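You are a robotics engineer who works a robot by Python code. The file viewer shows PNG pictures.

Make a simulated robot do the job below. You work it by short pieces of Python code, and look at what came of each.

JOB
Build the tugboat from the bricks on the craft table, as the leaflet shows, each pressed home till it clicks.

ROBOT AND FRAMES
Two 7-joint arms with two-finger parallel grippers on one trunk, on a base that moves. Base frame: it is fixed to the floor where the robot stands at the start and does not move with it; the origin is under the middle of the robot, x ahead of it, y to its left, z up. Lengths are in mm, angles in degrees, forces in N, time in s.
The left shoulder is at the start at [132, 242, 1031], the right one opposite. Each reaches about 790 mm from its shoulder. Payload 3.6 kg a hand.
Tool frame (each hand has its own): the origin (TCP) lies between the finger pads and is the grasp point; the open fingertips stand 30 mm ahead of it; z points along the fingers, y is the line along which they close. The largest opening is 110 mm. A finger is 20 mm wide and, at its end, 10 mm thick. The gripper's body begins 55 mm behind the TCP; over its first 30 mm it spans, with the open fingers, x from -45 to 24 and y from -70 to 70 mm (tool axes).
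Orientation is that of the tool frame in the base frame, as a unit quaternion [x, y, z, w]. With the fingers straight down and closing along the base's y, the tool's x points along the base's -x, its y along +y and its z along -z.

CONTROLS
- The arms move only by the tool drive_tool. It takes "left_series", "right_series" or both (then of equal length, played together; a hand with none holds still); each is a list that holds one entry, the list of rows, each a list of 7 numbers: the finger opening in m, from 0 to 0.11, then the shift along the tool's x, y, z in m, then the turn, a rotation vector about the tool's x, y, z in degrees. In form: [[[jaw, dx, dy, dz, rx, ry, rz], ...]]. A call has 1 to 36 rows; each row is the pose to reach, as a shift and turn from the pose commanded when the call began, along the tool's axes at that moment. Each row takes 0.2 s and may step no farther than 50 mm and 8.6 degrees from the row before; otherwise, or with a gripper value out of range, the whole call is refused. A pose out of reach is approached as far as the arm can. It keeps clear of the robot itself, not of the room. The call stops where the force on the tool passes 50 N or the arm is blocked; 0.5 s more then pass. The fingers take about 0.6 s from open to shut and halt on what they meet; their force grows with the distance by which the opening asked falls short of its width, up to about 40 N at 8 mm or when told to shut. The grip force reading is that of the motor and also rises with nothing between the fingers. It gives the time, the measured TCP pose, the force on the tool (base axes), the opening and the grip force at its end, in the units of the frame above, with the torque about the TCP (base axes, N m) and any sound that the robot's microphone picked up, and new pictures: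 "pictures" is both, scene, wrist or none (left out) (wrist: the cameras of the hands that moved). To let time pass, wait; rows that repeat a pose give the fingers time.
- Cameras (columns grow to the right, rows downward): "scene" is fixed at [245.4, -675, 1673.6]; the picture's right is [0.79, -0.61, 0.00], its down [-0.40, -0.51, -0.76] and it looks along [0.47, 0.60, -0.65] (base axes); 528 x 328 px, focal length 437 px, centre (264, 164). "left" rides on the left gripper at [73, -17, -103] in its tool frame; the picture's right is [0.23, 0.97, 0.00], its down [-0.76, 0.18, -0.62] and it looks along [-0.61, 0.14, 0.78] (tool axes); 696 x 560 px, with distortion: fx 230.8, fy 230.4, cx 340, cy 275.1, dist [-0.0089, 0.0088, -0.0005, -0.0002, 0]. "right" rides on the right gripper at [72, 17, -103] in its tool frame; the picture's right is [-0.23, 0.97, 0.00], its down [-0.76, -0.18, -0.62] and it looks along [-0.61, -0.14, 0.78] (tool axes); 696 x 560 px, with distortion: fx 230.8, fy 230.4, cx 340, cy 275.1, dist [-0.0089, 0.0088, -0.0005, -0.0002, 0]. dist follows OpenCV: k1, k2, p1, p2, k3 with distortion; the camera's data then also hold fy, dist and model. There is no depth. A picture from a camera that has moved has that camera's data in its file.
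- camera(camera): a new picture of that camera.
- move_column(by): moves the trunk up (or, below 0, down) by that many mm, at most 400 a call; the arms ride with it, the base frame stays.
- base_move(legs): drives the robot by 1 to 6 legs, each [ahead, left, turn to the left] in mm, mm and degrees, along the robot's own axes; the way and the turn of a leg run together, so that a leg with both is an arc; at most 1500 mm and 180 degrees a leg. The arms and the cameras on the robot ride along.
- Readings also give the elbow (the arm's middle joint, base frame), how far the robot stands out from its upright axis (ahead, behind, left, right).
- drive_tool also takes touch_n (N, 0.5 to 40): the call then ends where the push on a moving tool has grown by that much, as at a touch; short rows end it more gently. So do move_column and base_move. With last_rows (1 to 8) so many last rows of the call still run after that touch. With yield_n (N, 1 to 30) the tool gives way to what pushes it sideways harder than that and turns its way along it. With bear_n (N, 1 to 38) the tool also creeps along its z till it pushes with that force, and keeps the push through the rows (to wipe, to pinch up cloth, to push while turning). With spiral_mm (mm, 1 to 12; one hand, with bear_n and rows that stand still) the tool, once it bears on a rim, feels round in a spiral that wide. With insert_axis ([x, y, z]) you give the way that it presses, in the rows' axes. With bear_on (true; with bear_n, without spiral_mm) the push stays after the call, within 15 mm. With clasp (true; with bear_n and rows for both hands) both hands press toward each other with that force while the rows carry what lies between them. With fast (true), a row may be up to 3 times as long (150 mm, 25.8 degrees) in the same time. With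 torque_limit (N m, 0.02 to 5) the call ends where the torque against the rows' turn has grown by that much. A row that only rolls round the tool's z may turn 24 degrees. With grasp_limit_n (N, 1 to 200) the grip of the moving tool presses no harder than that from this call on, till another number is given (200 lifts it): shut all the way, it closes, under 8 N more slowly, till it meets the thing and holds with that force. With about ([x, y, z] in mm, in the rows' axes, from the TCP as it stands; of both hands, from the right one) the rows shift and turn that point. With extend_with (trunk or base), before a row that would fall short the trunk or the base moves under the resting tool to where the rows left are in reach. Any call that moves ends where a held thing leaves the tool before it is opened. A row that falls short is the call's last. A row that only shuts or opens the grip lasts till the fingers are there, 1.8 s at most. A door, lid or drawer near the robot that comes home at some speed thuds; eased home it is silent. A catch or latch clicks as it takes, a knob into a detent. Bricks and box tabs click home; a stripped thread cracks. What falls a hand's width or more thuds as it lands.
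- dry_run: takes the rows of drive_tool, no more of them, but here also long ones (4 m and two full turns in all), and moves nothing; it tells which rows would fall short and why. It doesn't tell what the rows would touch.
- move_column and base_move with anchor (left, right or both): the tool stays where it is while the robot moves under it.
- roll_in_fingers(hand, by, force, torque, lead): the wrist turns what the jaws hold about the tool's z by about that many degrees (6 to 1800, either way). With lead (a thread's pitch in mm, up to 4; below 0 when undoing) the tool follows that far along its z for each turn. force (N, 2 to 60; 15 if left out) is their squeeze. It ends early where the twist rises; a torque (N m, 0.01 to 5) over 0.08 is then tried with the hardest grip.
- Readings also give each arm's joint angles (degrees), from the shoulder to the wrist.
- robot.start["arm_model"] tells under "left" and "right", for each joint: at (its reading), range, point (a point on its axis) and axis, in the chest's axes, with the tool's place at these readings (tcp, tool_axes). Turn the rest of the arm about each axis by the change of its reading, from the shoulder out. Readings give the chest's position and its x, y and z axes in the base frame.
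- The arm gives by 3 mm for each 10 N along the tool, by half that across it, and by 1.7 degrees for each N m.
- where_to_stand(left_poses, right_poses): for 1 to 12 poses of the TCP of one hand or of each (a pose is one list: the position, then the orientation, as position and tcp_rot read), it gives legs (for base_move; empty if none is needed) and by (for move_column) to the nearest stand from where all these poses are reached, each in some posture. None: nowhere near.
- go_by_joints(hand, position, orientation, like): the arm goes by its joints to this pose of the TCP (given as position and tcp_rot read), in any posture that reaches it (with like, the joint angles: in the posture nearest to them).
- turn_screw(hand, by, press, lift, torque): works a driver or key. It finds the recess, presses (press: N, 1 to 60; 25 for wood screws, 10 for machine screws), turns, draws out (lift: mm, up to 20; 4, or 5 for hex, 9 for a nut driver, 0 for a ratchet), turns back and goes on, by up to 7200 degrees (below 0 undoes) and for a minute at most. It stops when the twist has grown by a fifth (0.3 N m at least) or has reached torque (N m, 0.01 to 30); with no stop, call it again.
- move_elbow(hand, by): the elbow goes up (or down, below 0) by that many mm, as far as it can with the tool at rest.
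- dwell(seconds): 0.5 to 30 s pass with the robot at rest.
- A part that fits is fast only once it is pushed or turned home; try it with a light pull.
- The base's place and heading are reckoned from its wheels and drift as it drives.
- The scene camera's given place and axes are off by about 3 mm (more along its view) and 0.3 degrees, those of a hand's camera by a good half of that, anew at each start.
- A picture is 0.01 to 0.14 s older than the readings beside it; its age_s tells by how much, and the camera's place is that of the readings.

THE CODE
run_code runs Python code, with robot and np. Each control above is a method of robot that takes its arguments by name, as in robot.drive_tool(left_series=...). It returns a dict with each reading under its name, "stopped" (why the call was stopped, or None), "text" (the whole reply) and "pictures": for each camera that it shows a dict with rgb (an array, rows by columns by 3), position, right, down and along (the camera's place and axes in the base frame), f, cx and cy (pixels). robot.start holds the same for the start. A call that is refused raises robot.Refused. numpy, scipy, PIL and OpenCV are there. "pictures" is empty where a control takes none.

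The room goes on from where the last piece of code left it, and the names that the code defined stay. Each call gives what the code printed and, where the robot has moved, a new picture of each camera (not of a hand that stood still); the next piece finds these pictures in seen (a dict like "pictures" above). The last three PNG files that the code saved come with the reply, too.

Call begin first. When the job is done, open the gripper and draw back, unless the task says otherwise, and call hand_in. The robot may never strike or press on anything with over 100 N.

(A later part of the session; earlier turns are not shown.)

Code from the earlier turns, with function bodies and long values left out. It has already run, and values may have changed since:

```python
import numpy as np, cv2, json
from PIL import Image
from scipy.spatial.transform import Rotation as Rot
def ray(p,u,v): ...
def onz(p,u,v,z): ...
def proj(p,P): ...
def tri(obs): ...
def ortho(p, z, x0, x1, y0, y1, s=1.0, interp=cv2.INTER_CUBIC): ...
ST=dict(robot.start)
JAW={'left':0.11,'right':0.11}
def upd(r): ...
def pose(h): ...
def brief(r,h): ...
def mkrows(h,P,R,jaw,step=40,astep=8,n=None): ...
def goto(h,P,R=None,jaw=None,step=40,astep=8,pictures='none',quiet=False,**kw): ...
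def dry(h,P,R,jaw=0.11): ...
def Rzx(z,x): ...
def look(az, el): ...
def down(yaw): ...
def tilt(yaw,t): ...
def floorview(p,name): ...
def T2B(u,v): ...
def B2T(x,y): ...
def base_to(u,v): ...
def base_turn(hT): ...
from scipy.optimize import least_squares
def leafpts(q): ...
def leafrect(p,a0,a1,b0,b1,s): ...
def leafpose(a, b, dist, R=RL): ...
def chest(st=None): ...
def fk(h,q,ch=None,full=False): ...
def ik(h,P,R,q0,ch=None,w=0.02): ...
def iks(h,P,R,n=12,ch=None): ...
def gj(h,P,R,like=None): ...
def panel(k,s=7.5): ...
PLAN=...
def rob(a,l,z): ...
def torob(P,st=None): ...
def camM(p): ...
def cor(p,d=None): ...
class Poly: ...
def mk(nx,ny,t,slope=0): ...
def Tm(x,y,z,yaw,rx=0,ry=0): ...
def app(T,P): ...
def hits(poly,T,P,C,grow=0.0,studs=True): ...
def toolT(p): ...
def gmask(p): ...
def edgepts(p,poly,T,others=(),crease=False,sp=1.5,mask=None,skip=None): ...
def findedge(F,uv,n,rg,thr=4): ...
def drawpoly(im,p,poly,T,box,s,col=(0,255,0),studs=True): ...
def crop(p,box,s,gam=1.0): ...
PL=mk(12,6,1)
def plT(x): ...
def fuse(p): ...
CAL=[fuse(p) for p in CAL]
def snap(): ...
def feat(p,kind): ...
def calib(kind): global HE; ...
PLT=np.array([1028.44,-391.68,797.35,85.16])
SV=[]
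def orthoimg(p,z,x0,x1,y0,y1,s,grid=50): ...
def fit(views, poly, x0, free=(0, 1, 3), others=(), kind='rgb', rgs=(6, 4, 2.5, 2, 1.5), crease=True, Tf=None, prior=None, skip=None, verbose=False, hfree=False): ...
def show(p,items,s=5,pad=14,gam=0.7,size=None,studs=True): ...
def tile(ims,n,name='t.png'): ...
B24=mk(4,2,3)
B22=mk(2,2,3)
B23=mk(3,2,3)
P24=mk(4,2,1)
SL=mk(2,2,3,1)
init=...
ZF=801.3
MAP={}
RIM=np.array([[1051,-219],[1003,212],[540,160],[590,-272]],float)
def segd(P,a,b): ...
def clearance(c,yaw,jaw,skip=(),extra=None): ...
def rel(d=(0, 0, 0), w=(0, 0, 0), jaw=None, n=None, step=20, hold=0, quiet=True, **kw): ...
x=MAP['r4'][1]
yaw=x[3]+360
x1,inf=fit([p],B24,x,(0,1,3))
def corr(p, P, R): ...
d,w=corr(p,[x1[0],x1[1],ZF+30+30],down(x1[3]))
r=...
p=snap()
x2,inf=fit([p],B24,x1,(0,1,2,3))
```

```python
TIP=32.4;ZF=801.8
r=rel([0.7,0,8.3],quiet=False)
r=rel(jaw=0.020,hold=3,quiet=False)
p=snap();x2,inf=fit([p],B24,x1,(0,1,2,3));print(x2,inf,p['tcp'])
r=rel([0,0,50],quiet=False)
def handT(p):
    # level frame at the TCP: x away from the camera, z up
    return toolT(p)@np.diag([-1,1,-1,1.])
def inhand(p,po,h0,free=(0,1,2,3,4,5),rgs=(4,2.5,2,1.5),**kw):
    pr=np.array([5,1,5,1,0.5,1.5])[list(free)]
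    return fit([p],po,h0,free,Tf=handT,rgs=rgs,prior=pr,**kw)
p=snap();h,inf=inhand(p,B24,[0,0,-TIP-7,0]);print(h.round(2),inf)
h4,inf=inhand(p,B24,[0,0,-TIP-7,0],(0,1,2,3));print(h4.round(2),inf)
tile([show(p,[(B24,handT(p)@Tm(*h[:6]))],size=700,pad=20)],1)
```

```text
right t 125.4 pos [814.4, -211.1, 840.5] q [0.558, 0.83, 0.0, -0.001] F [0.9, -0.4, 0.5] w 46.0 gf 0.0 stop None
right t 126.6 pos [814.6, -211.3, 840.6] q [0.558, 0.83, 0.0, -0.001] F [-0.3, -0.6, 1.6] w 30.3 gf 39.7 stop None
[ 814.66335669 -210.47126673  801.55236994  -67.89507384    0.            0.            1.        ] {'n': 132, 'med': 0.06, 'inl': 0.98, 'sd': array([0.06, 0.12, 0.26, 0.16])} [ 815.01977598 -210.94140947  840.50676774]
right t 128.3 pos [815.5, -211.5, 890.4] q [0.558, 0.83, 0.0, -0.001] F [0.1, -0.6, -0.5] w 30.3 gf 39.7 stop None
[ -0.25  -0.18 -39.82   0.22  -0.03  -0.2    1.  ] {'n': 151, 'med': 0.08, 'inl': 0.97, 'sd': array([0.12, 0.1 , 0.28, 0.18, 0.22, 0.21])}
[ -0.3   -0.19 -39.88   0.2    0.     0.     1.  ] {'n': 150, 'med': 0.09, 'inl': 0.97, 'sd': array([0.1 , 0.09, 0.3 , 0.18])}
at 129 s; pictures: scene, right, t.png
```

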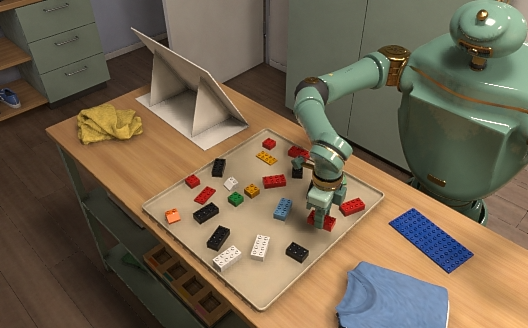

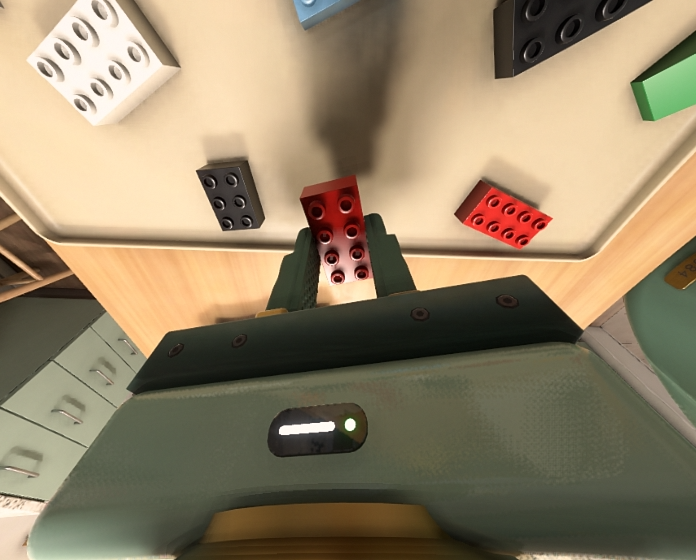

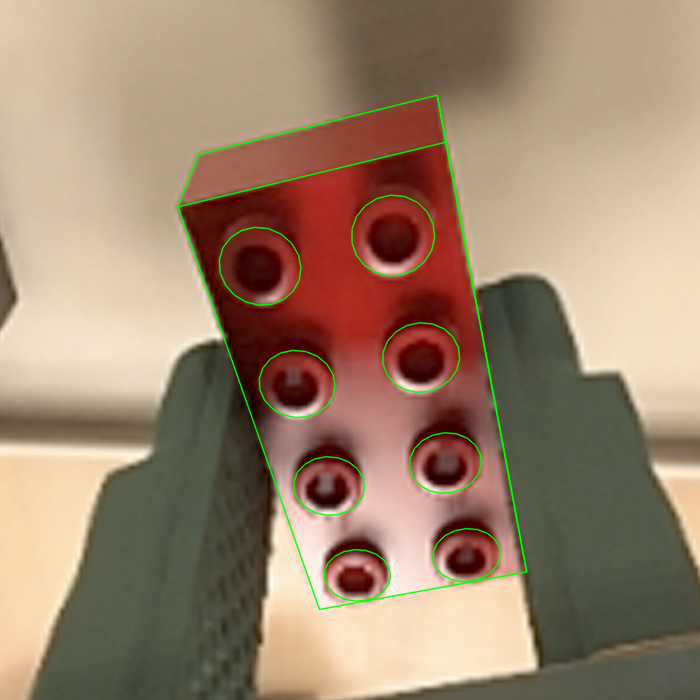

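```python
lib2=r'''
PD={q[0]:q for q in PLAN}
def target(name):
    _,nx,ny,c,rw,z,t=PD[name]
    X=(c+nx/2-6)*16;Y=(rw+ny/2-3)*16;Z=6.4+z*6.4
    if 'slope' in name: return SL,Tm(X,Y,Z,180 if name=='oslope' else 0)
    po={(4,3):B24,(2,3):B22,(3,3):B23,(4,1):P24}[(max(nx,ny),t)]
    return po,Tm(X,Y,Z,90 if ny>nx else 0)
def inside(po,T,P): return ((app(np.linalg.inv(T),P)@po.N.T-po.D)<0.15).all(1)
def fitmodel(p,x0,held=None,rgs=(4,2.5,2,1.5),prior=(5,5,1.0,3),built=None,usebricks=True):
    built=BUILT if built is None else built
    parts=[('blue',PL,np.eye(4))]+[(n[0],*target(n)) for n in built]
    x=np.array(x0[:4],float);x00=x.copy();q=cor(p);m=gmask(p);Fb=feat(p,'br');Fr=feat(p,'rgb')
    for rg in rgs:
        TP=Tm(*x);PP=[];MM=[];NN=[];WW=[];II=[]
        for i,(col,po,T) in enumerate(parts):
            if i and not usebricks: break
            oth=[(a,TP@b) for j,(_,a,b) in enumerate(parts) if j!=i]
            e=edgepts(p,po,TP@T,oth,crease=(i==0 or rg<=2.5),mask=m,sp=2,skip=(lambda A,B,s:min(A[2],B[2])<1) if i==0 else None)
            if e is None: continue
            P,uv,n,sil,k=e;ok=np.ones(len(P),bool)
            if held is not None: ok&=~hits(held[0],held[1],app(TP@T,P),q['position'],1.5)
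            if i:
                n1=po.N[[po.E[j][2] for j in k]];n2=po.N[[po.E[j][3] for j in k]]
                for j,(c2,a,b) in enumerate(parts):
                    if j!=i and c2==col: ok&=~inside(a,b,app(T,P+n1-n2))&~inside(a,b,app(T,P+n2-n1))
            if not ok.any(): continue
            P,uv,n=P[ok],uv[ok],n[ok]
            d,ok,b=findedge(Fb if i==0 else Fr,uv,n,rg,5)
            PP.append(app(T,P[ok]));MM.append((uv+d[:,None]*n)[ok]);NN.append(n[ok]);WW.append(np.clip(b[ok]/25,0.2,1)*(1 if i==0 else 0.7));II.append(np.full(ok.sum(),i))
        P,M,Nn,W,I=map(np.concatenate,(PP,MM,NN,WW,II));c=max(0.3,rg*0.25)
        raw=lambda y:((proj(q,app(Tm(*y),P))-M)*Nn).sum(1)
        def res(y):
            o=raw(y);return np.r_[np.sign(o)*c*np.sqrt(np.log1p((o/c)**2))*W,(y-x00)/prior]
        s=least_squares(res,x);x=s.x
    o=raw(x)
    return x,dict(n=len(o),npl=int((I==0).sum()),med=round(float(np.median(abs(o))),2),inl=round(float((abs(o)<0.6).mean()),2),sd=(np.sqrt(np.diag(np.linalg.inv(s.jac.T@s.jac)))*0.6).round(2))
def drawvis(im,p,po,T,oth,box,s,col):
    e=edgepts(p,po,T,oth,crease=True,sp=1.0,mask=gmask(p))
    if e is None: return
    for u in (e[1]+0.5-box[:2])*s-0.5: cv2.circle(im,(int(round(u[0]*16)),int(round(u[1]*16))),10,col,-1,cv2.LINE_AA,4)
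def showmodel(p,x,held=None,box=(170,0,530,330),s=3,gam=0.7,built=None):
    built=BUILT if built is None else built
    box=np.array(box,float);im=crop(p,box,s,gam);TP=Tm(*x[:4]);parts=[(PL,TP)]+[(target(n)[0],TP@target(n)[1]) for n in built]+([held] if held else [])
    for i,(po,T) in enumerate(parts): drawvis(im,p,po,T,parts[:i]+parts[i+1:],box,s,(0,255,0) if held and i==len(parts)-1 else (0,255,255))
    return im
def yawof(T): return np.degrees(np.arctan2(T[1,0],T[0,0]))
def wantpose(name,x,h,tyaw,gap):
    # tool pose that puts the held brick (pose h in the hand) gap mm over its seat; tyaw: tool yaw relative to the plate
    po,T=target(name);TB=Tm(*x[:4])@T;c=TB[:3,3]+[0,0,gap]
    k=np.round(h[3]/90)*90
    TH_=Tm(*c,x[3]+tyaw+k)@np.linalg.inv(Tm(*h[:6]))
    TT=TH_@np.diag([-1,1,-1,1.]);return TT[:3,3],Rot.from_matrix(TT[:3,:3])
def align(name,h,tyaw,gap,tol=0.3,nmax=4,refit=True):
    global PLT,LASTP,LASTX
    po=target(name)[0]
    for i in range(nmax):
        p=snap();held=(po,handT(p)@Tm(*h[:6]))
        x,inf=fitmodel(p,PLT,held);LASTP,LASTX=p,x
        P,R=wantpose(name,x,h,tyaw,gap);d,w=corr(p,P,R)
        cb=held[1][:3,3]-p['tcp'];db=d+np.cross(np.radians(w),cb)
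        print('  plate',x.round(2),inf,'brick err',db.round(2),'w',w.round(2))
        if inf['inl']<0.55 or inf['n']<80: raise RuntimeError('poor model fit')
        PLT[[0,1,3]]=x[[0,1,3]]
        if np.abs(db[:2]).max()<tol and abs(db[2])<1.0 and np.abs(w).max()<0.3: return True
        if i<nmax-1:
            r=rel(d,w,**({'touch_n':5} if d[2]<-2 else {}))
            if r['stopped']: raise RuntimeError('stopped')
    return False
'''
exec(lib2)
BUILT=[];del MAP['r4']
name='r24a';tyaw=180
h[4]=h[5]=0
P,R=wantpose(name,PLT,h,tyaw,3.6+25);print(P,R.as_quat())
r=goto('right',P+[0,0,20],R);print(r['right_joint angles'])
print(align(name,h,tyaw,3.6+20,tol=0.6))
print(align(name,h,tyaw,3.6+2.5))
Image.fromarray(showmodel(LASTP,LASTX,(B24,handT(LASTP)@Tm(*h[:6])))).save('t.png')
```

```text
[1040.49429738 -441.12727246  872.16543504] [0.73761561 0.67522086 0.         0.        ]
right t 131.1 pos [1041.6, -441.4, 892.7] q [0.738, 0.675, -0.001, -0.001] F [-0.2, 0.2, 0.3] w 30.3 gf 39.8 stop None
[119.2, -16.4, -93.5, 76.3, 135.0, -104.1, 46.4]
  plate [1028.75 -391.72  797.86   85.08] {'n': 261, 'npl': 261, 'med': 0.04, 'inl': 1.0, 'sd': array([0.26, 2.99, 0.11, 0.04])} brick err [ -0.52   0.07 -25.4 ] w [ 0.09 -0.11  0.  ]
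  plate [1029.19 -391.73  797.06   85.15] {'n': 286, 'npl': 286, 'med': 0.04, 'inl': 1.0, 'sd': array([0.25, 2.99, 0.08, 0.04])} brick err [ 0.37 -0.97  0.24] w [-0.03 -0.    0.03]
  plate [1028.92 -391.7   797.54   85.11] {'n': 294, 'npl': 294, 'med': 0.04, 'inl': 1.0, 'sd': array([0.26, 2.99, 0.08, 0.04])} brick err [-0.01  1.15  0.07] w [ 0.04 -0.07 -0.  ]
  plate [1029.3  -391.68  798.08   85.09] {'n': 291, 'npl': 291, 'med': 0.04, 'inl': 1.0, 'sd': array([0.26, 2.99, 0.08, 0.04])} brick err [ 0.4   0.16 -0.  ] w [-0.03 -0.06  0.02]
True
  plate [1029.28 -391.6   798.03   85.1 ] {'n': 291, 'npl': 291, 'med': 0.05, 'inl': 1.0, 'sd': array([0.26, 2.99, 0.08, 0.04])} brick err [  0.39   0.24 -17.55] w [-0.03 -0.06  0.02]
  plate [1028.56 -391.55  797.72   85.23] {'n': 325, 'npl': 325, 'med': 0.04, 'inl': 1.0, 'sd': array([0.25, 2.99, 0.06, 0.03])} brick err [ 0.18 -0.36  0.28] w [ 0.06 -0.06 -0.  ]
  plate [1028.56 -391.53  797.63   85.24] {'n': 323, 'npl': 323, 'med': 0.04, 'inl': 1.0, 'sd': array([0.25, 2.99, 0.06, 0.03])} brick err [ 0.1  -0.33  0.19] w [ 0.07 -0.07  0.  ]
  plate [1029.16 -391.52  797.24   85.2 ] {'n': 324, 'npl': 324, 'med': 0.05, 'inl': 1.0, 'sd': array([0.25, 2.99, 0.07, 0.03])} brick err [-0.31  0.15 -0.33] w [-0.07 -0.12  0.04]
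False
at 140 s; pictures: scene, right, t.png
```

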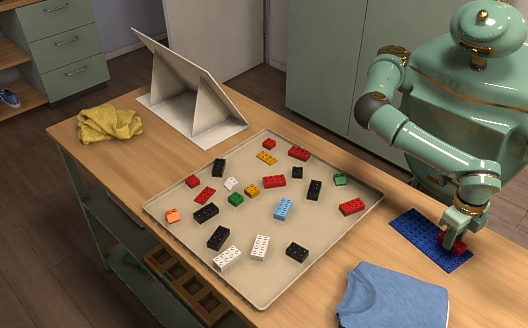

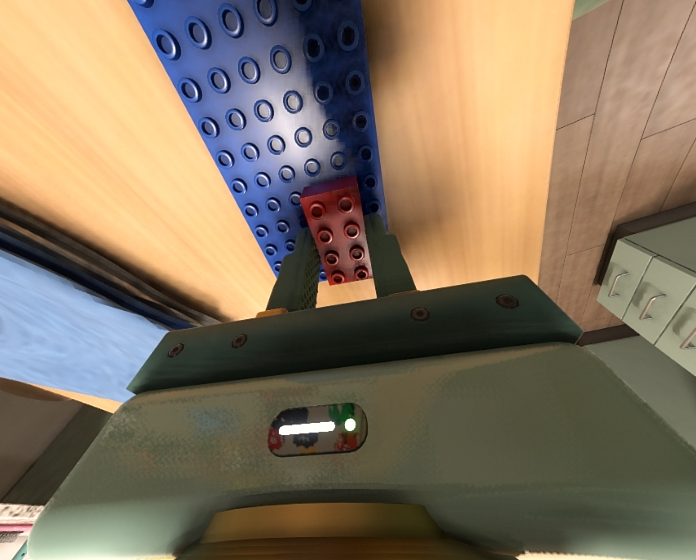

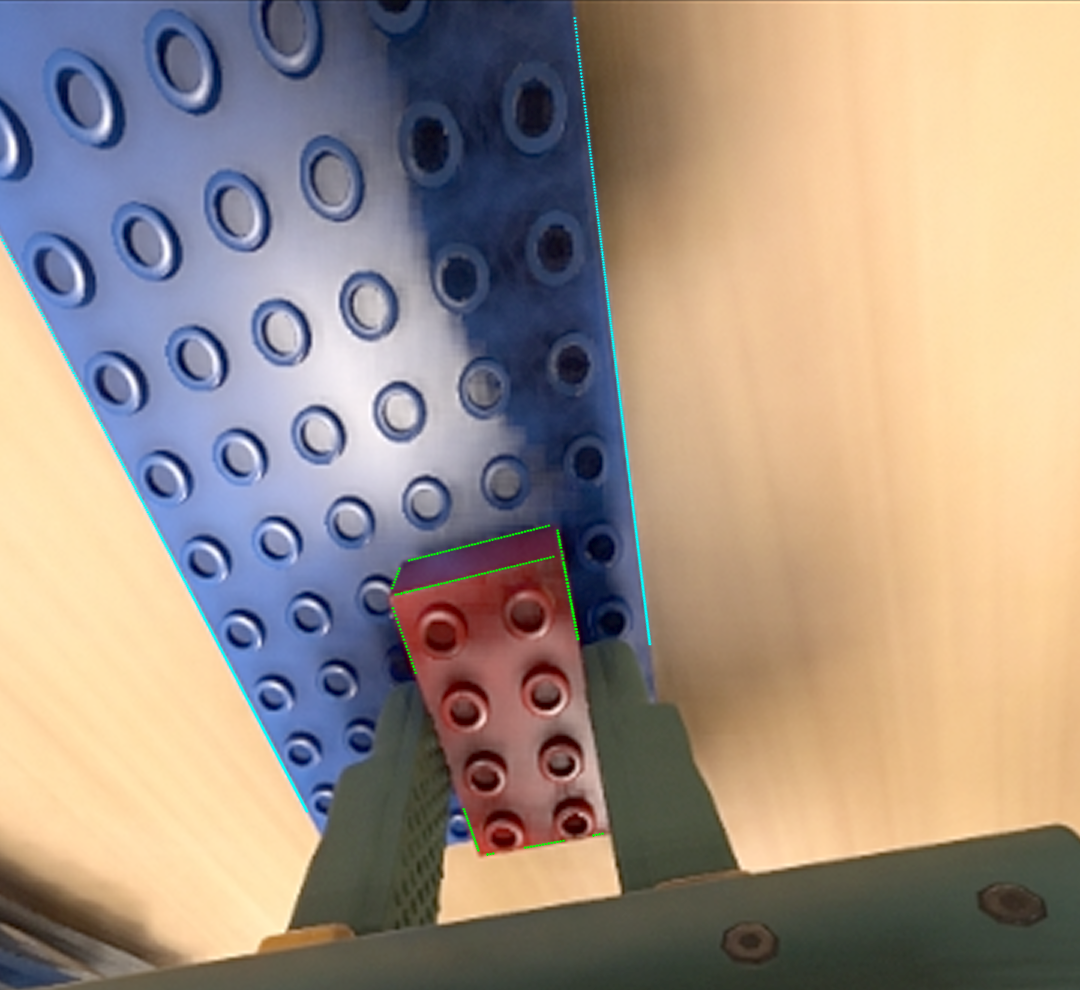

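```python
def studpatch(p,T,sx,sy,z,s=10,R=8):
    g=np.arange(-R,R,1/s)+0.5/s;X,Y=np.meshgrid(g,g)
    uv=proj(cor(p),app(T,np.stack([X+sx,Y+sy,0*X+z],-1))).astype(np.float32)
    return cv2.remap(p['rgb'],uv[...,0],uv[...,1],cv2.INTER_CUBIC)
CX=[fitmodel(p,[1028.44,-391.68,797.35,85.16],built=[])[0] for p in CAL];print(np.round(CX,2))
ims=[]
for k in (5,7,10):
    for j in (2,5):
        for i in range(11,1,-1):
            im=studpatch(CAL[k],Tm(*CX[k]),(i-5.5)*16,(j-2.5)*16,6.4+3.6).copy()
            im=(255*(im/255.)**0.7).astype(np.uint8)
            for a in range(0,360,30):
                for rr in(48,30): cv2.circle(im,(int(79.5+rr*np.cos(np.radians(a))),int(79.5+rr*np.sin(np.radians(a)))),1,(255,255,0),-1)
            ims.append(im)
tile(ims,10)
```

```text
[[1028.57 -391.56  798.21   85.2 ]
 [1028.76 -391.28  797.91   85.18]
 [1028.28 -392.04  797.49   85.22]
 [1029.35 -392.27  797.66   85.19]
 [1028.78 -392.77  797.71   85.03]
 [1028.1  -390.92  797.23   85.14]
 [1027.83 -391.51  797.68   85.25]
 [1028.27 -391.5   797.77   85.21]
 [1027.69 -391.46  797.99   85.07]
 [1028.18 -390.91  797.05   85.22]
 [1029.22 -391.84  798.05   85.09]]
at 140 s; pictures: t.png
```

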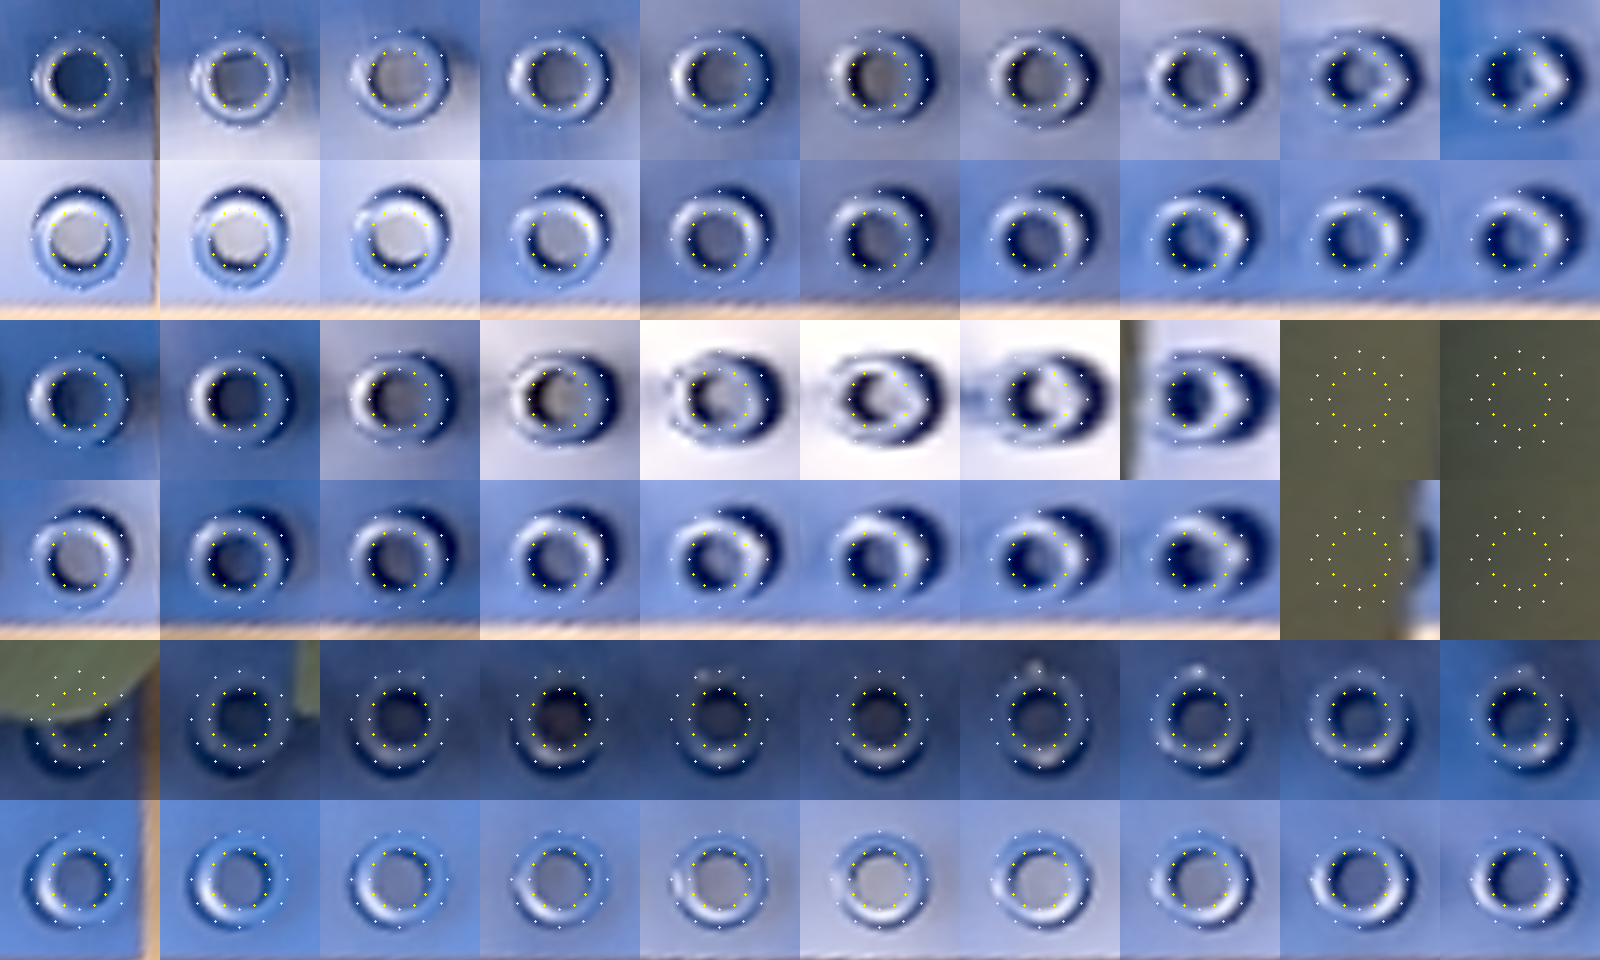

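```python
from scipy.signal import fftconvolve
from scipy.ndimage import gaussian_filter
def ringk(s=5):
    g=np.arange(-6*s,6*s+1)/s;X,Y=np.meshgrid(g,g);r=np.hypot(X,Y)+1e-9
    w=np.exp(-0.5*((r-2.9)/0.3)**2)/2.9+np.exp(-0.5*((r-4.7)/0.3)**2)/4.7
    return w*((X/r)**2-(Y/r)**2),w*2*X*Y/r**2
RK=ringk()
def findstud(p,q,lum,T,c,rg=2.0,s=5):
    R=6+rg+0.4;g=np.arange(-round(R*s),round(R*s)+1)/s;X,Y=np.meshgrid(g,g)
    uv=proj(q,app(T,np.stack([X+c[0],Y+c[1],0*X+c[2]],-1))).astype(np.float32)
    I=gaussian_filter(cv2.remap(lum,uv[...,0],uv[...,1],cv2.INTER_CUBIC),1.0)
    gy,gx=np.gradient(I);m=np.hypot(gx,gy)+1e-6;a=m**0.5/m**2
    S=fftconvolve(a*(gx*gx-gy*gy),RK[0],'valid')+fftconvolve(a*2*gx*gy,RK[1],'valid')
    i,j=np.unravel_index(S.argmax(),S.shape);n=S.shape[0]
    if min(i,j)<1 or max(i,j)>n-2: return None
    f=lambda a,b,c:0.5*(a-c)/(a-2*b+c)
    qual=S[i,j]/(fftconvolve(m**0.5,np.hypot(*RK),'valid')[i,j])
    return np.array([(j+f(*S[i,j-1:j+2])-(n-1)/2)/s,(i+f(*S[i-1:i+2,j])-(n-1)/2)/s]),qual
rows=[]
for k,p in enumerate(CAL):
    q=cor(p);T=Tm(*CX[k]);lum=p['rgb'].astype(np.float32)@np.float32([.3,.59,.11]);C=app(np.linalg.inv(T),q['position']);m=gmask(p)
    for sx,sy in PL.studs:
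        c=np.array([sx,sy,10.2]);tn=(c-C)[:2]/(C[2]-c[2]);uv=proj(q,app(T,c))
        if np.hypot(*tn)>0.6 or uv[1]<22 or m[int(uv[1]),int(uv[0])]: continue
        o=findstud(p,q,lum,T,c)
        if o: rows.append([k,*tn,*o[0],o[1]])
rows=np.array(rows)
for k in range(len(CAL)):
    a=rows[(rows[:,0]==k)&(np.hypot(rows[:,1],rows[:,2])<0.35)]
    print(k,len(a),np.median(a[:,3:5],0).round(2),a[:,3:5].std(0).round(2),a[:,5].mean().round(2))
t=np.hypot(rows[:,1],rows[:,2]);rad=(rows[:,1:3]*rows[:,3:5]).sum(1)/t
for lo in np.arange(0,0.6,0.1):
    s=(t>=lo)&(t<lo+.1);print(round(lo,1),s.sum(),np.median(rad[s]).round(2),rad[s].std().round(2))
```

```text
0 28 [0.05 0.18] [0.45 0.52] 0.76
1 26 [ 0.12 -0.02] [0.35 0.55] 0.78
2 10 [0.07 0.27] [0.31 0.25] 0.87
3 16 [-0.09  0.13] [0.14 0.12] 0.84
4 34 [-0.25 -0.21] [0.4  0.35] 0.79
5 25 [-0.11 -0.35] [0.31 0.35] 0.83
6 24 [ 0.11 -0.27] [0.36 0.32] 0.83
7 5 [-0.26  0.04] [0.06 0.2 ] 0.9
8 25 [-0.11 -0.12] [0.45 0.23] 0.83
9 25 [-0.01 -0.23] [0.44 0.4 ] 0.78
10 16 [ 0.03 -0.15] [0.31 0.19] 0.82
0.0 18 0.04 0.22
0.1 55 0.14 0.44
0.2 106 0.26 0.59
0.3 127 0.3 0.73
0.4 138 0.37 0.74
0.5 117 0.44 0.6
at 140 s; pictures: none, as the robot has not moved
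```

```python
SH=4.5;SR=4.7
def studobs(p,q,parts,TP,held,m,rg=2.0,tmax=0.4):
    lum=p['rgb'].astype(np.float32)@np.float32([.3,.59,.11]);lum=(40*np.log(lum+25)).astype(np.float32);C=q['position'];out=[]
    ring=np.array([[0,0,0],[6,0,0],[-6,0,0],[0,6,0],[0,-6,0]],float)
    for i,(col,po,T) in enumerate(parts):
        for sx,sy in po.studs:
            c=app(T,np.array([sx,sy,po.h+4.65]));W=app(TP,c+ring);t=np.hypot(*(W[0]-C)[:2])/(C[2]-W[0,2])
            if t>tmax: continue
            uv=proj(q,W)
            if uv[:,1].min()<1 or uv[:,1].max()>550 or uv[:,0].min()<1 or uv[:,0].max()>690 or m[uv[:,1].astype(int),uv[:,0].astype(int)].any(): continue
            if any(hits(a,TP@b,W,C,0,False).any() for j,(_,a,b) in enumerate(parts) if j!=i): continue
            if held is not None and hits(held[0],held[1],W,C,1.0,False).any(): continue
            o=findstud(p,q,lum,TP,c,rg)
            if o and o[1]>0.6: out.append((c,proj(q,app(TP,c+[*o[0],0]))))
    return out
src=lib2[lib2.index('def fitmodel'):lib2.index('def drawvis')]
src=src.replace("        raw=lambda y:","        so=studobs(p,q,parts,TP,held,m,2.0 if rg<3 else 4.0);SC=np.array([a for a,b in so]).reshape(-1,3);SU=np.array([b for a,b in so]).reshape(-1,2)\n        sraw=lambda y:(proj(q,app(Tm(*y),SC))-SU).ravel()\n        raw=lambda y:")
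src=src.replace("o=raw(y);return np.r_[","o=raw(y);e=sraw(y);return np.r_[np.sign(e)*2*c*np.sqrt(np.log1p((e/c/2)**2))*1.0,")
src=src.replace("return x,dict(","return x,dict(ns=len(so),smed=np.median(sraw(x).reshape(-1,2),0).round(2).tolist() if so else None,")
exec(src)
for k in (3,5,6,7,10): x,inf=fitmodel(CAL[k],CX[k],built=[]);print(k,(x-CX[k]).round(2),inf)
print(align(name,h,tyaw,SH+1.8,tol=0.35))
```

```text
3 [ 0.01 -0.02  0.01  0.  ] {'ns': 23, 'smed': [-0.04, -0.03], 'n': 237, 'npl': 237, 'med': 0.06, 'inl': 1.0, 'sd': array([0.05, 0.05, 0.13, 0.04])}
5 [ 0.02  0.01 -0.04 -0.03] {'ns': 28, 'smed': [-0.3, -0.0], 'n': 301, 'npl': 301, 'med': 0.05, 'inl': 1.0, 'sd': array([0.03, 0.03, 0.12, 0.03])}
6 [ 0.03  0.15  0.   -0.01] {'ns': 31, 'smed': [-0.3, 0.1], 'n': 375, 'npl': 375, 'med': 0.04, 'inl': 1.0, 'sd': array([0.02, 0.06, 0.07, 0.03])}
7 [0.01 0.01 0.04 0.01] {'ns': 8, 'smed': [-0.04, 0.03], 'n': 180, 'npl': 180, 'med': 0.08, 'inl': 1.0, 'sd': array([0.07, 0.06, 0.16, 0.06])}
10 [-0.    0.01  0.   -0.  ] {'ns': 20, 'smed': [0.04, 0.05], 'n': 263, 'npl': 263, 'med': 0.06, 'inl': 1.0, 'sd': array([0.03, 0.05, 0.09, 0.03])}
  plate [1029.22 -391.08  797.23   85.19] {'ns': 18, 'smed': [-0.64, 0.27], 'n': 286, 'npl': 286, 'med': 0.05, 'inl': 1.0, 'sd': array([0.03, 0.07, 0.07, 0.04])} brick err [-0.31  0.59 -0.09] w [-0.07 -0.12  0.03]
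  plate [1029.02 -391.4   797.46   85.15] {'ns': 19, 'smed': [-0.62, 0.17], 'n': 289, 'npl': 289, 'med': 0.04, 'inl': 1.0, 'sd': array([0.02, 0.07, 0.07, 0.04])} brick err [ 0.28  0.41 -0.01] w [-0.1   0.3  -0.02]
  plate [1028.97 -390.67  797.44   85.15] {'ns': 20, 'smed': [-0.75, 0.15], 'n': 287, 'npl': 287, 'med': 0.04, 'inl': 1.0, 'sd': array([0.03, 0.07, 0.07, 0.04])} brick err [ 0.29 -0.16 -0.43] w [-0.09  0.3  -0.01]
  plate [1028.55 -391.1   798.3    85.09] {'ns': 18, 'smed': [-0.68, 0.28], 'n': 281, 'npl': 281, 'med': 0.04, 'inl': 1.0, 'sd': array([0.03, 0.08, 0.07, 0.04])} brick err [-0.52  0.01  0.6 ] w [-0.08 -0.29  0.04]
False
at 143 s; pictures: scene
```

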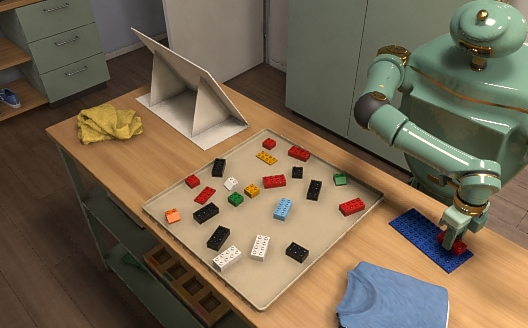

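```python
def state(name,h,tyaw,refit=True,show_=False):
    # where the held brick is relative to its seat, in plate axes
    global LASTP,LASTX
    po,T=target(name);p=snap()
    if refit: h,hi=inhand(p,po,h[:6],rgs=(3,2,1.5))
    else: hi=None
    TB=handT(p)@Tm(*h[:6]);x,inf=fitmodel(p,PLT,(po,TB));LASTP,LASTX=p,x
    E=np.linalg.inv(Tm(*x))@TB;e=E[:3,3]-T[:3,3];ey=(yawof(E)-yawof(T)+45)%90-45;tl=E[:2,2]*57.3
    print('  off seat',e.round(2),'yaw',round(ey,2),'tilt',tl.round(1),'| hand',h[:6].round(2),hi and (hi['n'],hi['inl']),'| plate',x.round(1),inf['inl'],inf['ns'],'| F',ST['right_mean force'] if 'right_mean force' in ST else '')
    return e,h
r=rel([-0.25,0,0],[0,-0.12,0])
e,h1=state(name,h,tyaw)
r=rel([0,0,-8],step=0.5,touch_n=5,quiet=False)
e,h1=state(name,h,tyaw)
```

```text
off seat [ 0.39 -0.55  6.66] yaw -0.38 tilt [-0.1 -0.3] | hand [ -0.61  -0.14 -38.85  -0.11   0.03   0.04] (130, 0.91) | plate [1028.6 -391.1  798.3   85.1] 1.0 18 | F [-0.2, -0.12, -0.16]
right t 146.7 pos [1041.1, -440.9, 847.2] q [0.738, 0.675, -0.001, -0.002] F [-0.4, -1.3, 2.3] w 30.3 gf 39.9 stop stopped in row 10 (right hand): the force on the tool changed by as much as was asked; the commanded pose now lies on the row's line, as far along as the tool got
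  off seat [ 1.22 -0.05  3.93] yaw -0.41 tilt [ 0.  -0.2] | hand [ -0.6   -0.14 -38.86  -0.15   0.03   0.01] (130, 0.98) | plate [1029.5 -391.9  798.2   85.2] 1.0 16 | F [-0.21, -0.89, 1.72]
at 147 s; pictures: scene
```

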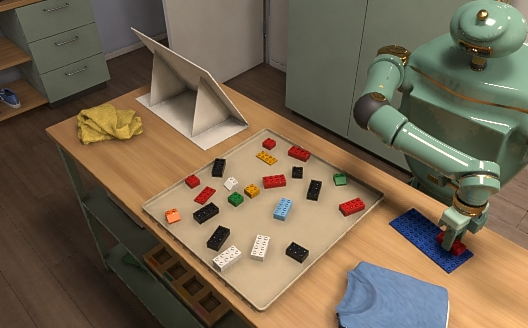

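```python
r=rel([0,0,1.0]);r=rel([-0.08,-0.95,0],[0,0,0.2])
e,h1=state(name,h,tyaw)
for i in range(12):
    r=rel([0,0,-1.2],hold=2);print(r['right_position'],r['right_mean force'],r['right_torque'],[l for l in r['text'].split('\n') if 'click' in l or 'sound' in l])
    if r['right_mean force'][2]>22 or 'click' in r['text']: break
e,h1=state(name,h,tyaw)
Image.fromarray(crop(LASTP,(250,130,430,310),5,0.7)).save('t.png')
```

```text
off seat [ 0.13 -0.07  4.56] yaw -0.33 tilt [-0.  -0.3] | hand [ -0.62  -0.12 -38.82  -0.11   0.03   0.04] (130, 0.96) | plate [1029.  -391.4  798.7   85.2] 1.0 17 | F [0.1, 0.19, 0.09]
[1041.2, -441.4, 846.5] [-0.02, 0.11, -0.23] [0.0, -0.01, -0.02] []
[1041.3, -441.1, 846.4] [-0.05, -0.48, 1.76] [0.02, 0.01, -0.01] []
[1041.3, -441.2, 846.2] [0.03, 1.44, 4.26] [0.02, -0.08, -0.01] []
[1041.3, -441.2, 846.0] [0.42, 0.66, 8.7] [0.09, -0.03, 0.0] []
[1041.3, -441.2, 846.0] [0.6, 1.3, 9.15] [0.04, -0.02, -0.01] []
[1041.0, -441.4, 846.6] [0.23, 1.37, 13.92] [0.1, -0.03, 0.04] []
[1041.0, -441.4, 846.5] [0.57, 1.91, 16.07] [0.07, -0.02, 0.03] []
[1041.0, -441.4, 846.4] [0.36, 1.18, 18.14] [0.12, -0.03, 0.02] []
[1041.4, -441.0, 843.0] [0.87, 1.79, 17.51] [0.06, 0.01, 0.02] []
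[1041.4, -441.0, 843.0] [0.74, 1.81, 18.11] [0.07, 0.01, 0.0] []
   SOUND [('heard', 'click')]
[1041.4, -441.4, 843.3] [0.23, 1.88, 19.03] [0.08, -0.04, 0.02] ['heard: click']
  off seat [-0.48 -0.02 -0.31] yaw 0.04 tilt [ 0.1 -0.3] | hand [ -0.49  -0.17 -39.01  -0.11   0.01  -0.1 ] (130, 1.0) | plate [1029.6 -391.   798.    84.8] 1.0 17 | F [0.11, 2.09, 18.44]
at 157 s; pictures: scene, right, t.png
```

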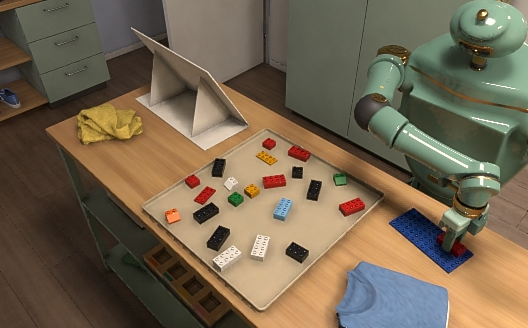

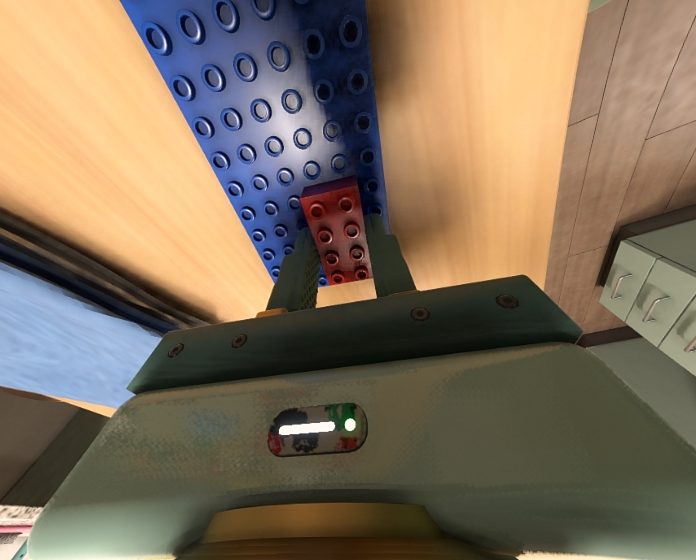

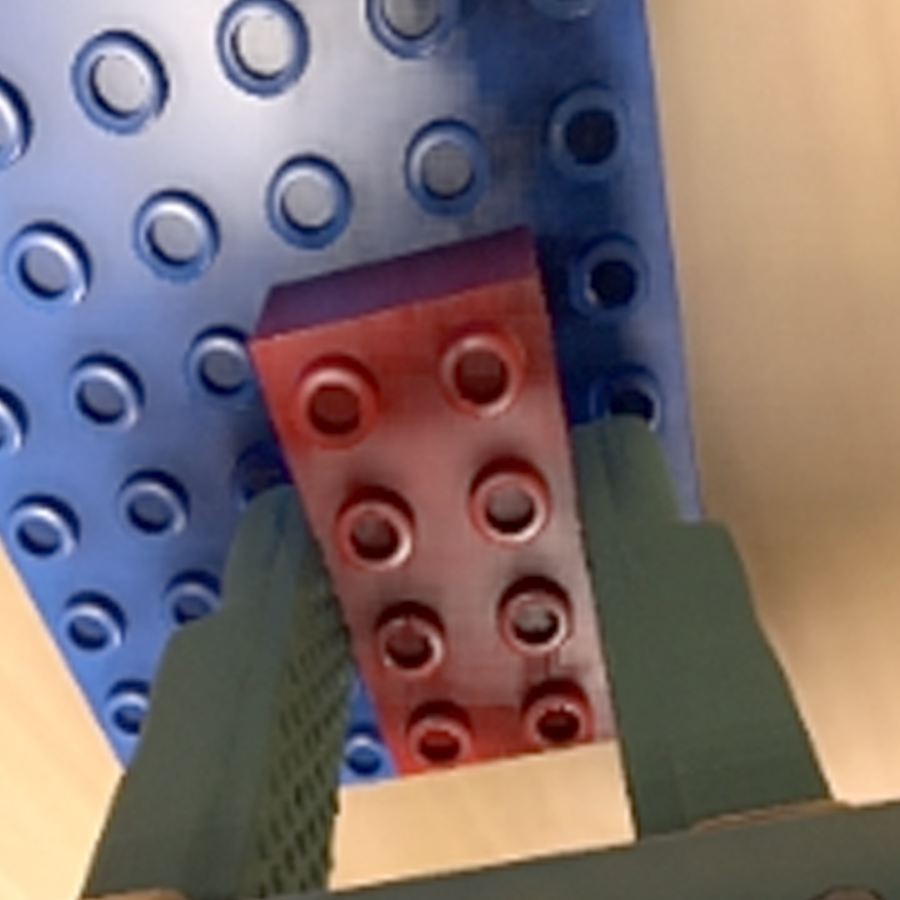

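```python
lib3=r'''
def force():
    r=rel(hold=2);return np.array(r['right_mean force'])
def unload():
    F=force()
    for i in range(4):
        if abs(F[2])<2.5: break
        r=rel([0,0,float(np.clip(F[2]*0.29,-3,9))],hold=2);F=np.array(r['right_mean force'])
    return F
def release(name,up=45,extra=0.009):
    F=unload();w=ST['right_gripper_width']/1000+0.0015
    r=rel(jaw=w+extra,hold=3);r=rel([0,0,up],step=12);print('  released, F before',F,'w',r['right_gripper_width'])
    if name not in BUILT: BUILT.append(name)
def press(fmax=33,maxn=22,step=1.5):
    log=[];clicked=False
    for i in range(maxn):
        r=rel([0,0,-step],hold=2);F=r['right_mean force'];log.append((r['right_position'][2],F[2]))
        if 'click' in str(r.get('heard','')): clicked=True;break
        if F[2]>fmax or np.hypot(*F[:2])>9 or r['stopped']: break
    print('  press',' '.join(f'{z:.1f}:{f:.0f}' for z,f in log),'F',F,'T',r['right_torque'],'CLICK' if clicked else 'no click')
    return clicked
def check(box=(170,0,530,330),s=2.6):
    p=snap();x,inf=fitmodel(p,PLT);PLT[[0,1,3]]=x[[0,1,3]];print('  model',x.round(2),inf)
    return showmodel(p,x,box=box,s=s)
def hover(key,dyaw,jaw,hgt=40,fixz=True):
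    # go over a tray brick with the hand turned by dyaw from the brick's x axis and find it anew
    po,x=MAP[key];yaw=x[3]+dyaw
    print(key,'yaw',round(yaw,1),'clear',clearance(x,yaw,jaw*1000,[key]))
    r=goto('right',[x[0],x[1],max(pose('right')[0][2],ZF+TIP+hgt)],down(yaw),jaw=jaw,quiet=True)
    if not r['stopped']: r=goto('right',[x[0],x[1],ZF+TIP+hgt],down(yaw),quiet=True)
    if r['stopped'] or np.linalg.norm(pose('right')[0]-[x[0],x[1],ZF+TIP+hgt])>5: raise RuntimeError('not reached '+str(r['right_position']))
    p=snap();oth=[(a,Tm(*b)) for k,(a,b) in MAP.items() if k!=key]
    x1,inf=fit([p],po,[x[0],x[1],ZF,x[3]],(0,1,3),rgs=(9,6,4,2.5,2,1.5),others=oth);print('  found',x1[:4].round(1),inf,r['right_joint angles'])
    if inf['inl']>0.7: MAP[key][1]=x1[:4].copy()
    return p,x1,inf
def pick(key,dyaw,width,tip=7.5,margin=11,xoff=0.0,lift=50):
    po=MAP[key][0];p,x1,inf=hover(key,dyaw,(width+margin)/1000)
    im0=show(p,[(po,Tm(*x1[:4]))],size=520,pad=25)
    if inf['inl']<0.7: tile([im0],1);raise RuntimeError('poor brick fit')
    yaw=x1[3]+dyaw;off=-xoff*np.array([np.cos(np.radians(yaw)),np.sin(np.radians(yaw))])
    d,w=corr(p,[*(x1[:2]+off),ZF+TIP+28],down(yaw));r=rel(d,w)
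    r=rel([0,0,-(28-tip-3)],touch_n=5)
    if r['stopped']: raise RuntimeError('touched on the way down')
    oth=[(a,Tm(*b)) for k,(a,b) in MAP.items() if k!=key]
    p=snap();x2,inf=fit([p],po,x1,(0,1,2,3),rgs=(4,2.5,2,1.5),others=oth,prior=[3,3,0.5,3])
    d,w=corr(p,[*(x2[:2]+off),0.5*(x2[2]+ZF)+TIP+tip],down(x2[3]+dyaw));print('  fine',x2[:4].round(1),inf['inl'],d.round(1),w.round(1))
    if np.abs(d[:2]).max()>3.5 or inf['inl']<0.6: raise RuntimeError('fine fit disagrees')
    r=rel(d,w)
    r=rel(jaw=(width-12)/1000,hold=3);print('  grip',r['right_gripper_width'],r['right_gripper_force'],r['right_contact_force'])
    r=rel([0,0,lift],step=15)
    hy=(-dyaw+180)%360-180
    p=snap();h,inf=inhand(p,po,[xoff,0,-TIP-tip,hy],(0,1,2,3,5));print('  in hand',h[:6].round(2),inf)
    del MAP[key]
    return h[:6],[im0,show(p,[(po,handT(p)@Tm(*h[:6]))],size=520,pad=15)]
def topz():
    return PLT[2]+6.4+max([PD[n][5]+PD[n][6] for n in BUILT]+[0])*6.4+SH
def carry(name,h,tyaw):
    P,R=wantpose(name,PLT,h,tyaw,SH+18);zs=max(topz(),ZF+24)+22-h[2]
    p0=pose('right')[0]
    if p0[2]<zs-2: goto('right',[p0[0],p0[1],zs],quiet=True)
    r=goto('right',[P[0],P[1],max(zs,P[2])],R,quiet=True)
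    if r['stopped'] or np.linalg.norm(pose('right')[0][:2]-P[:2])>5: raise RuntimeError('not reached '+str(r['right_position']))
    print('  over seat',r['right_joint angles'])
def servo(name,h,tyaw,gap,tol=0.35,nmax=5,bias=(0,0)):
    global LASTP,LASTX
    po=target(name)[0]
    for i in range(nmax):
        p=snap();held=(po,handT(p)@Tm(*h[:6]))
        x,inf=fitmodel(p,PLT,held);LASTP,LASTX=p,x
        P,R=wantpose(name,x,h,tyaw,gap);P=P+Tm(*x)[:3,:2]@np.array(bias,float);d,w=corr(p,P,R)
        cb=held[1][:3,3]-p['tcp'];db=d+np.cross(np.radians(w),cb)
        print('  plate',x.round(1),inf['n'],inf['ns'],inf['inl'],inf['sd'][:3],'err',db.round(2),'w',w.round(2))
        if inf['inl']<0.55 or inf['n']<60: raise RuntimeError('poor model fit')
        PLT[[0,1,3]]=x[[0,1,3]]
        if np.abs(db[:2]).max()<tol and abs(db[2])<1.0 and np.abs(w).max()<0.35: return True
        if i<nmax-1:
            g=1.0 if np.abs(d).max()>1.5 else 0.7
            w=np.where(np.abs(w)<0.15,0,w)*g;d=db*g-np.cross(np.radians(w),cb)
            r=rel(d,w,**({'touch_n':5} if d[2]<-2.5 else {}))
            if r['stopped']: raise RuntimeError('touched')
    return False
'''
exec(lib3)
release('r24a')
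Image.fromarray(check()).save('t.png')
```

```text
released, F before [ 0.01 -0.24  0.18] w 40.3
  model [1029.45 -391.38  798.14   84.7 ] {'ns': 29, 'smed': [-0.48, 0.42], 'n': 448, 'npl': 278, 'med': 0.07, 'inl': 1.0, 'sd': array([0.03, 0.06, 0.09, 0.03])}
at 163 s; pictures: scene, right, t.png
```

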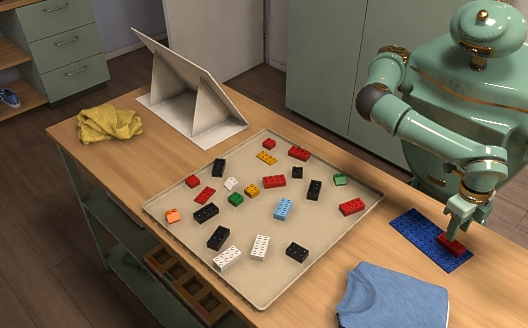

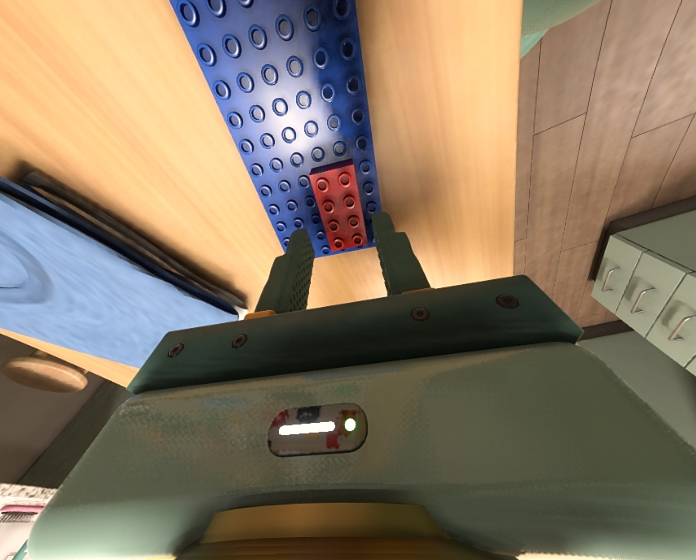

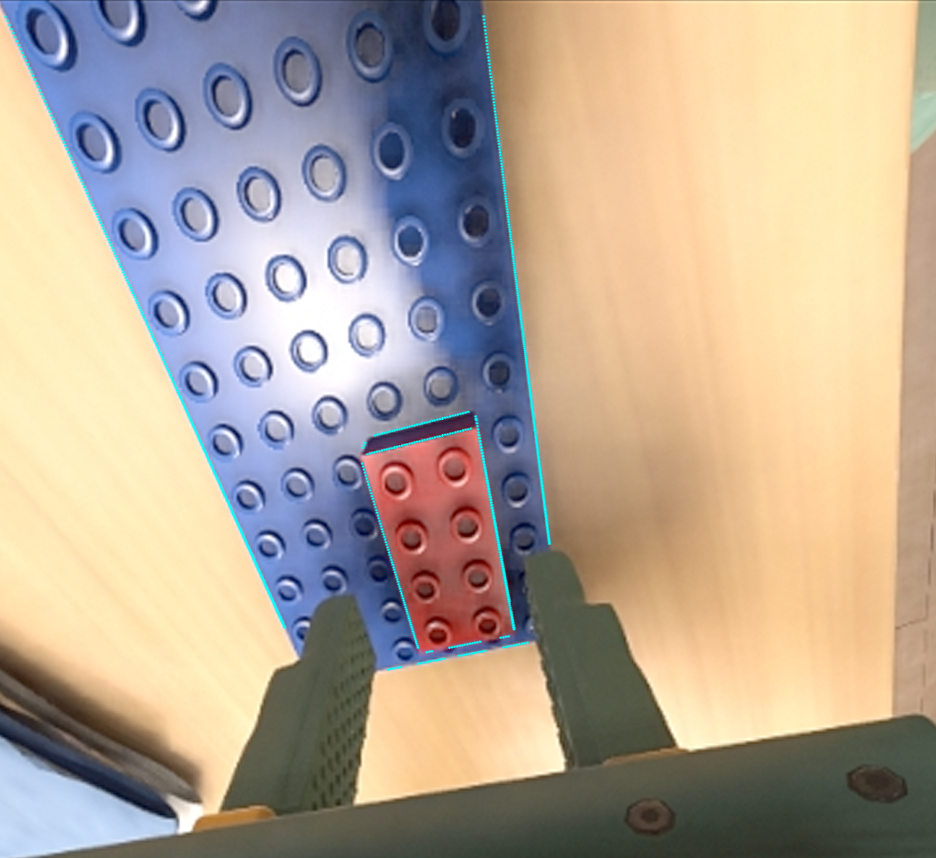

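```python
r=goto('right',pose('right')[0]+[0,0,15],quiet=True)
h,ims=pick('r2',270,63.8)
name='r24b';tyaw=270
carry(name,h,tyaw)
print(servo(name,h,tyaw,19.2+SH+4,tol=0.6,bias=(0,1.8)))
ims.append(cv2.resize(showmodel(LASTP,LASTX,(B24,handT(LASTP)@Tm(*h[:6])),box=(120,0,520,400),s=1.3),(520,520)))
tile(ims,3)
```

```text
r2 yaw 256.5 clear [(6.2, 'rim'), (60.4, 'k1'), (77.1, 'gs')]
  found [ 948.8 -198.   801.8  -13.9] {'n': 208, 'med': 0.16, 'inl': 1.0, 'sd': array([0.06, 0.05, 0.17])} [117.0, 28.5, -96.6, 108.0, 129.4, -103.2, 40.9]
  fine [ 948.7 -198.9  802.2  -14.1] 0.81 [ 0.4 -1.  -3.8] [0.  0.  0.2]
  grip 62.1 40.4 [0.2, -0.1, -0.1]
  in hand [ -0.63  -0.27 -38.58  89.69   0.     0.01] {'n': 175, 'med': 0.09, 'inl': 0.99, 'sd': array([0.13, 0.16, 0.28, 0.27, 0.59])}
  over seat [104.4, -16.4, -78.7, 71.3, 127.2, -125.2, -37.8]
  plate [1029.5 -392.   798.1   84.7] 206 12 1.0 [0.05 0.07 0.13] err [ -2.42  -0.67 -16.89] w [-0.14  0.02 -0.01]
  plate [1028.4 -392.7  797.8   84.7] 261 6 0.95 [0.04 0.07 0.11] err [ 0.67 -0.25 -0.3 ] w [-0.07 -0.01  0.  ]
  plate [1028.4 -392.7  797.9   84.7] 269 6 0.94 [0.04 0.07 0.11] err [ 0.46  0.26 -0.04] w [-0.07 -0.02  0.  ]
True
at 179 s; pictures: scene, right, t.png
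```

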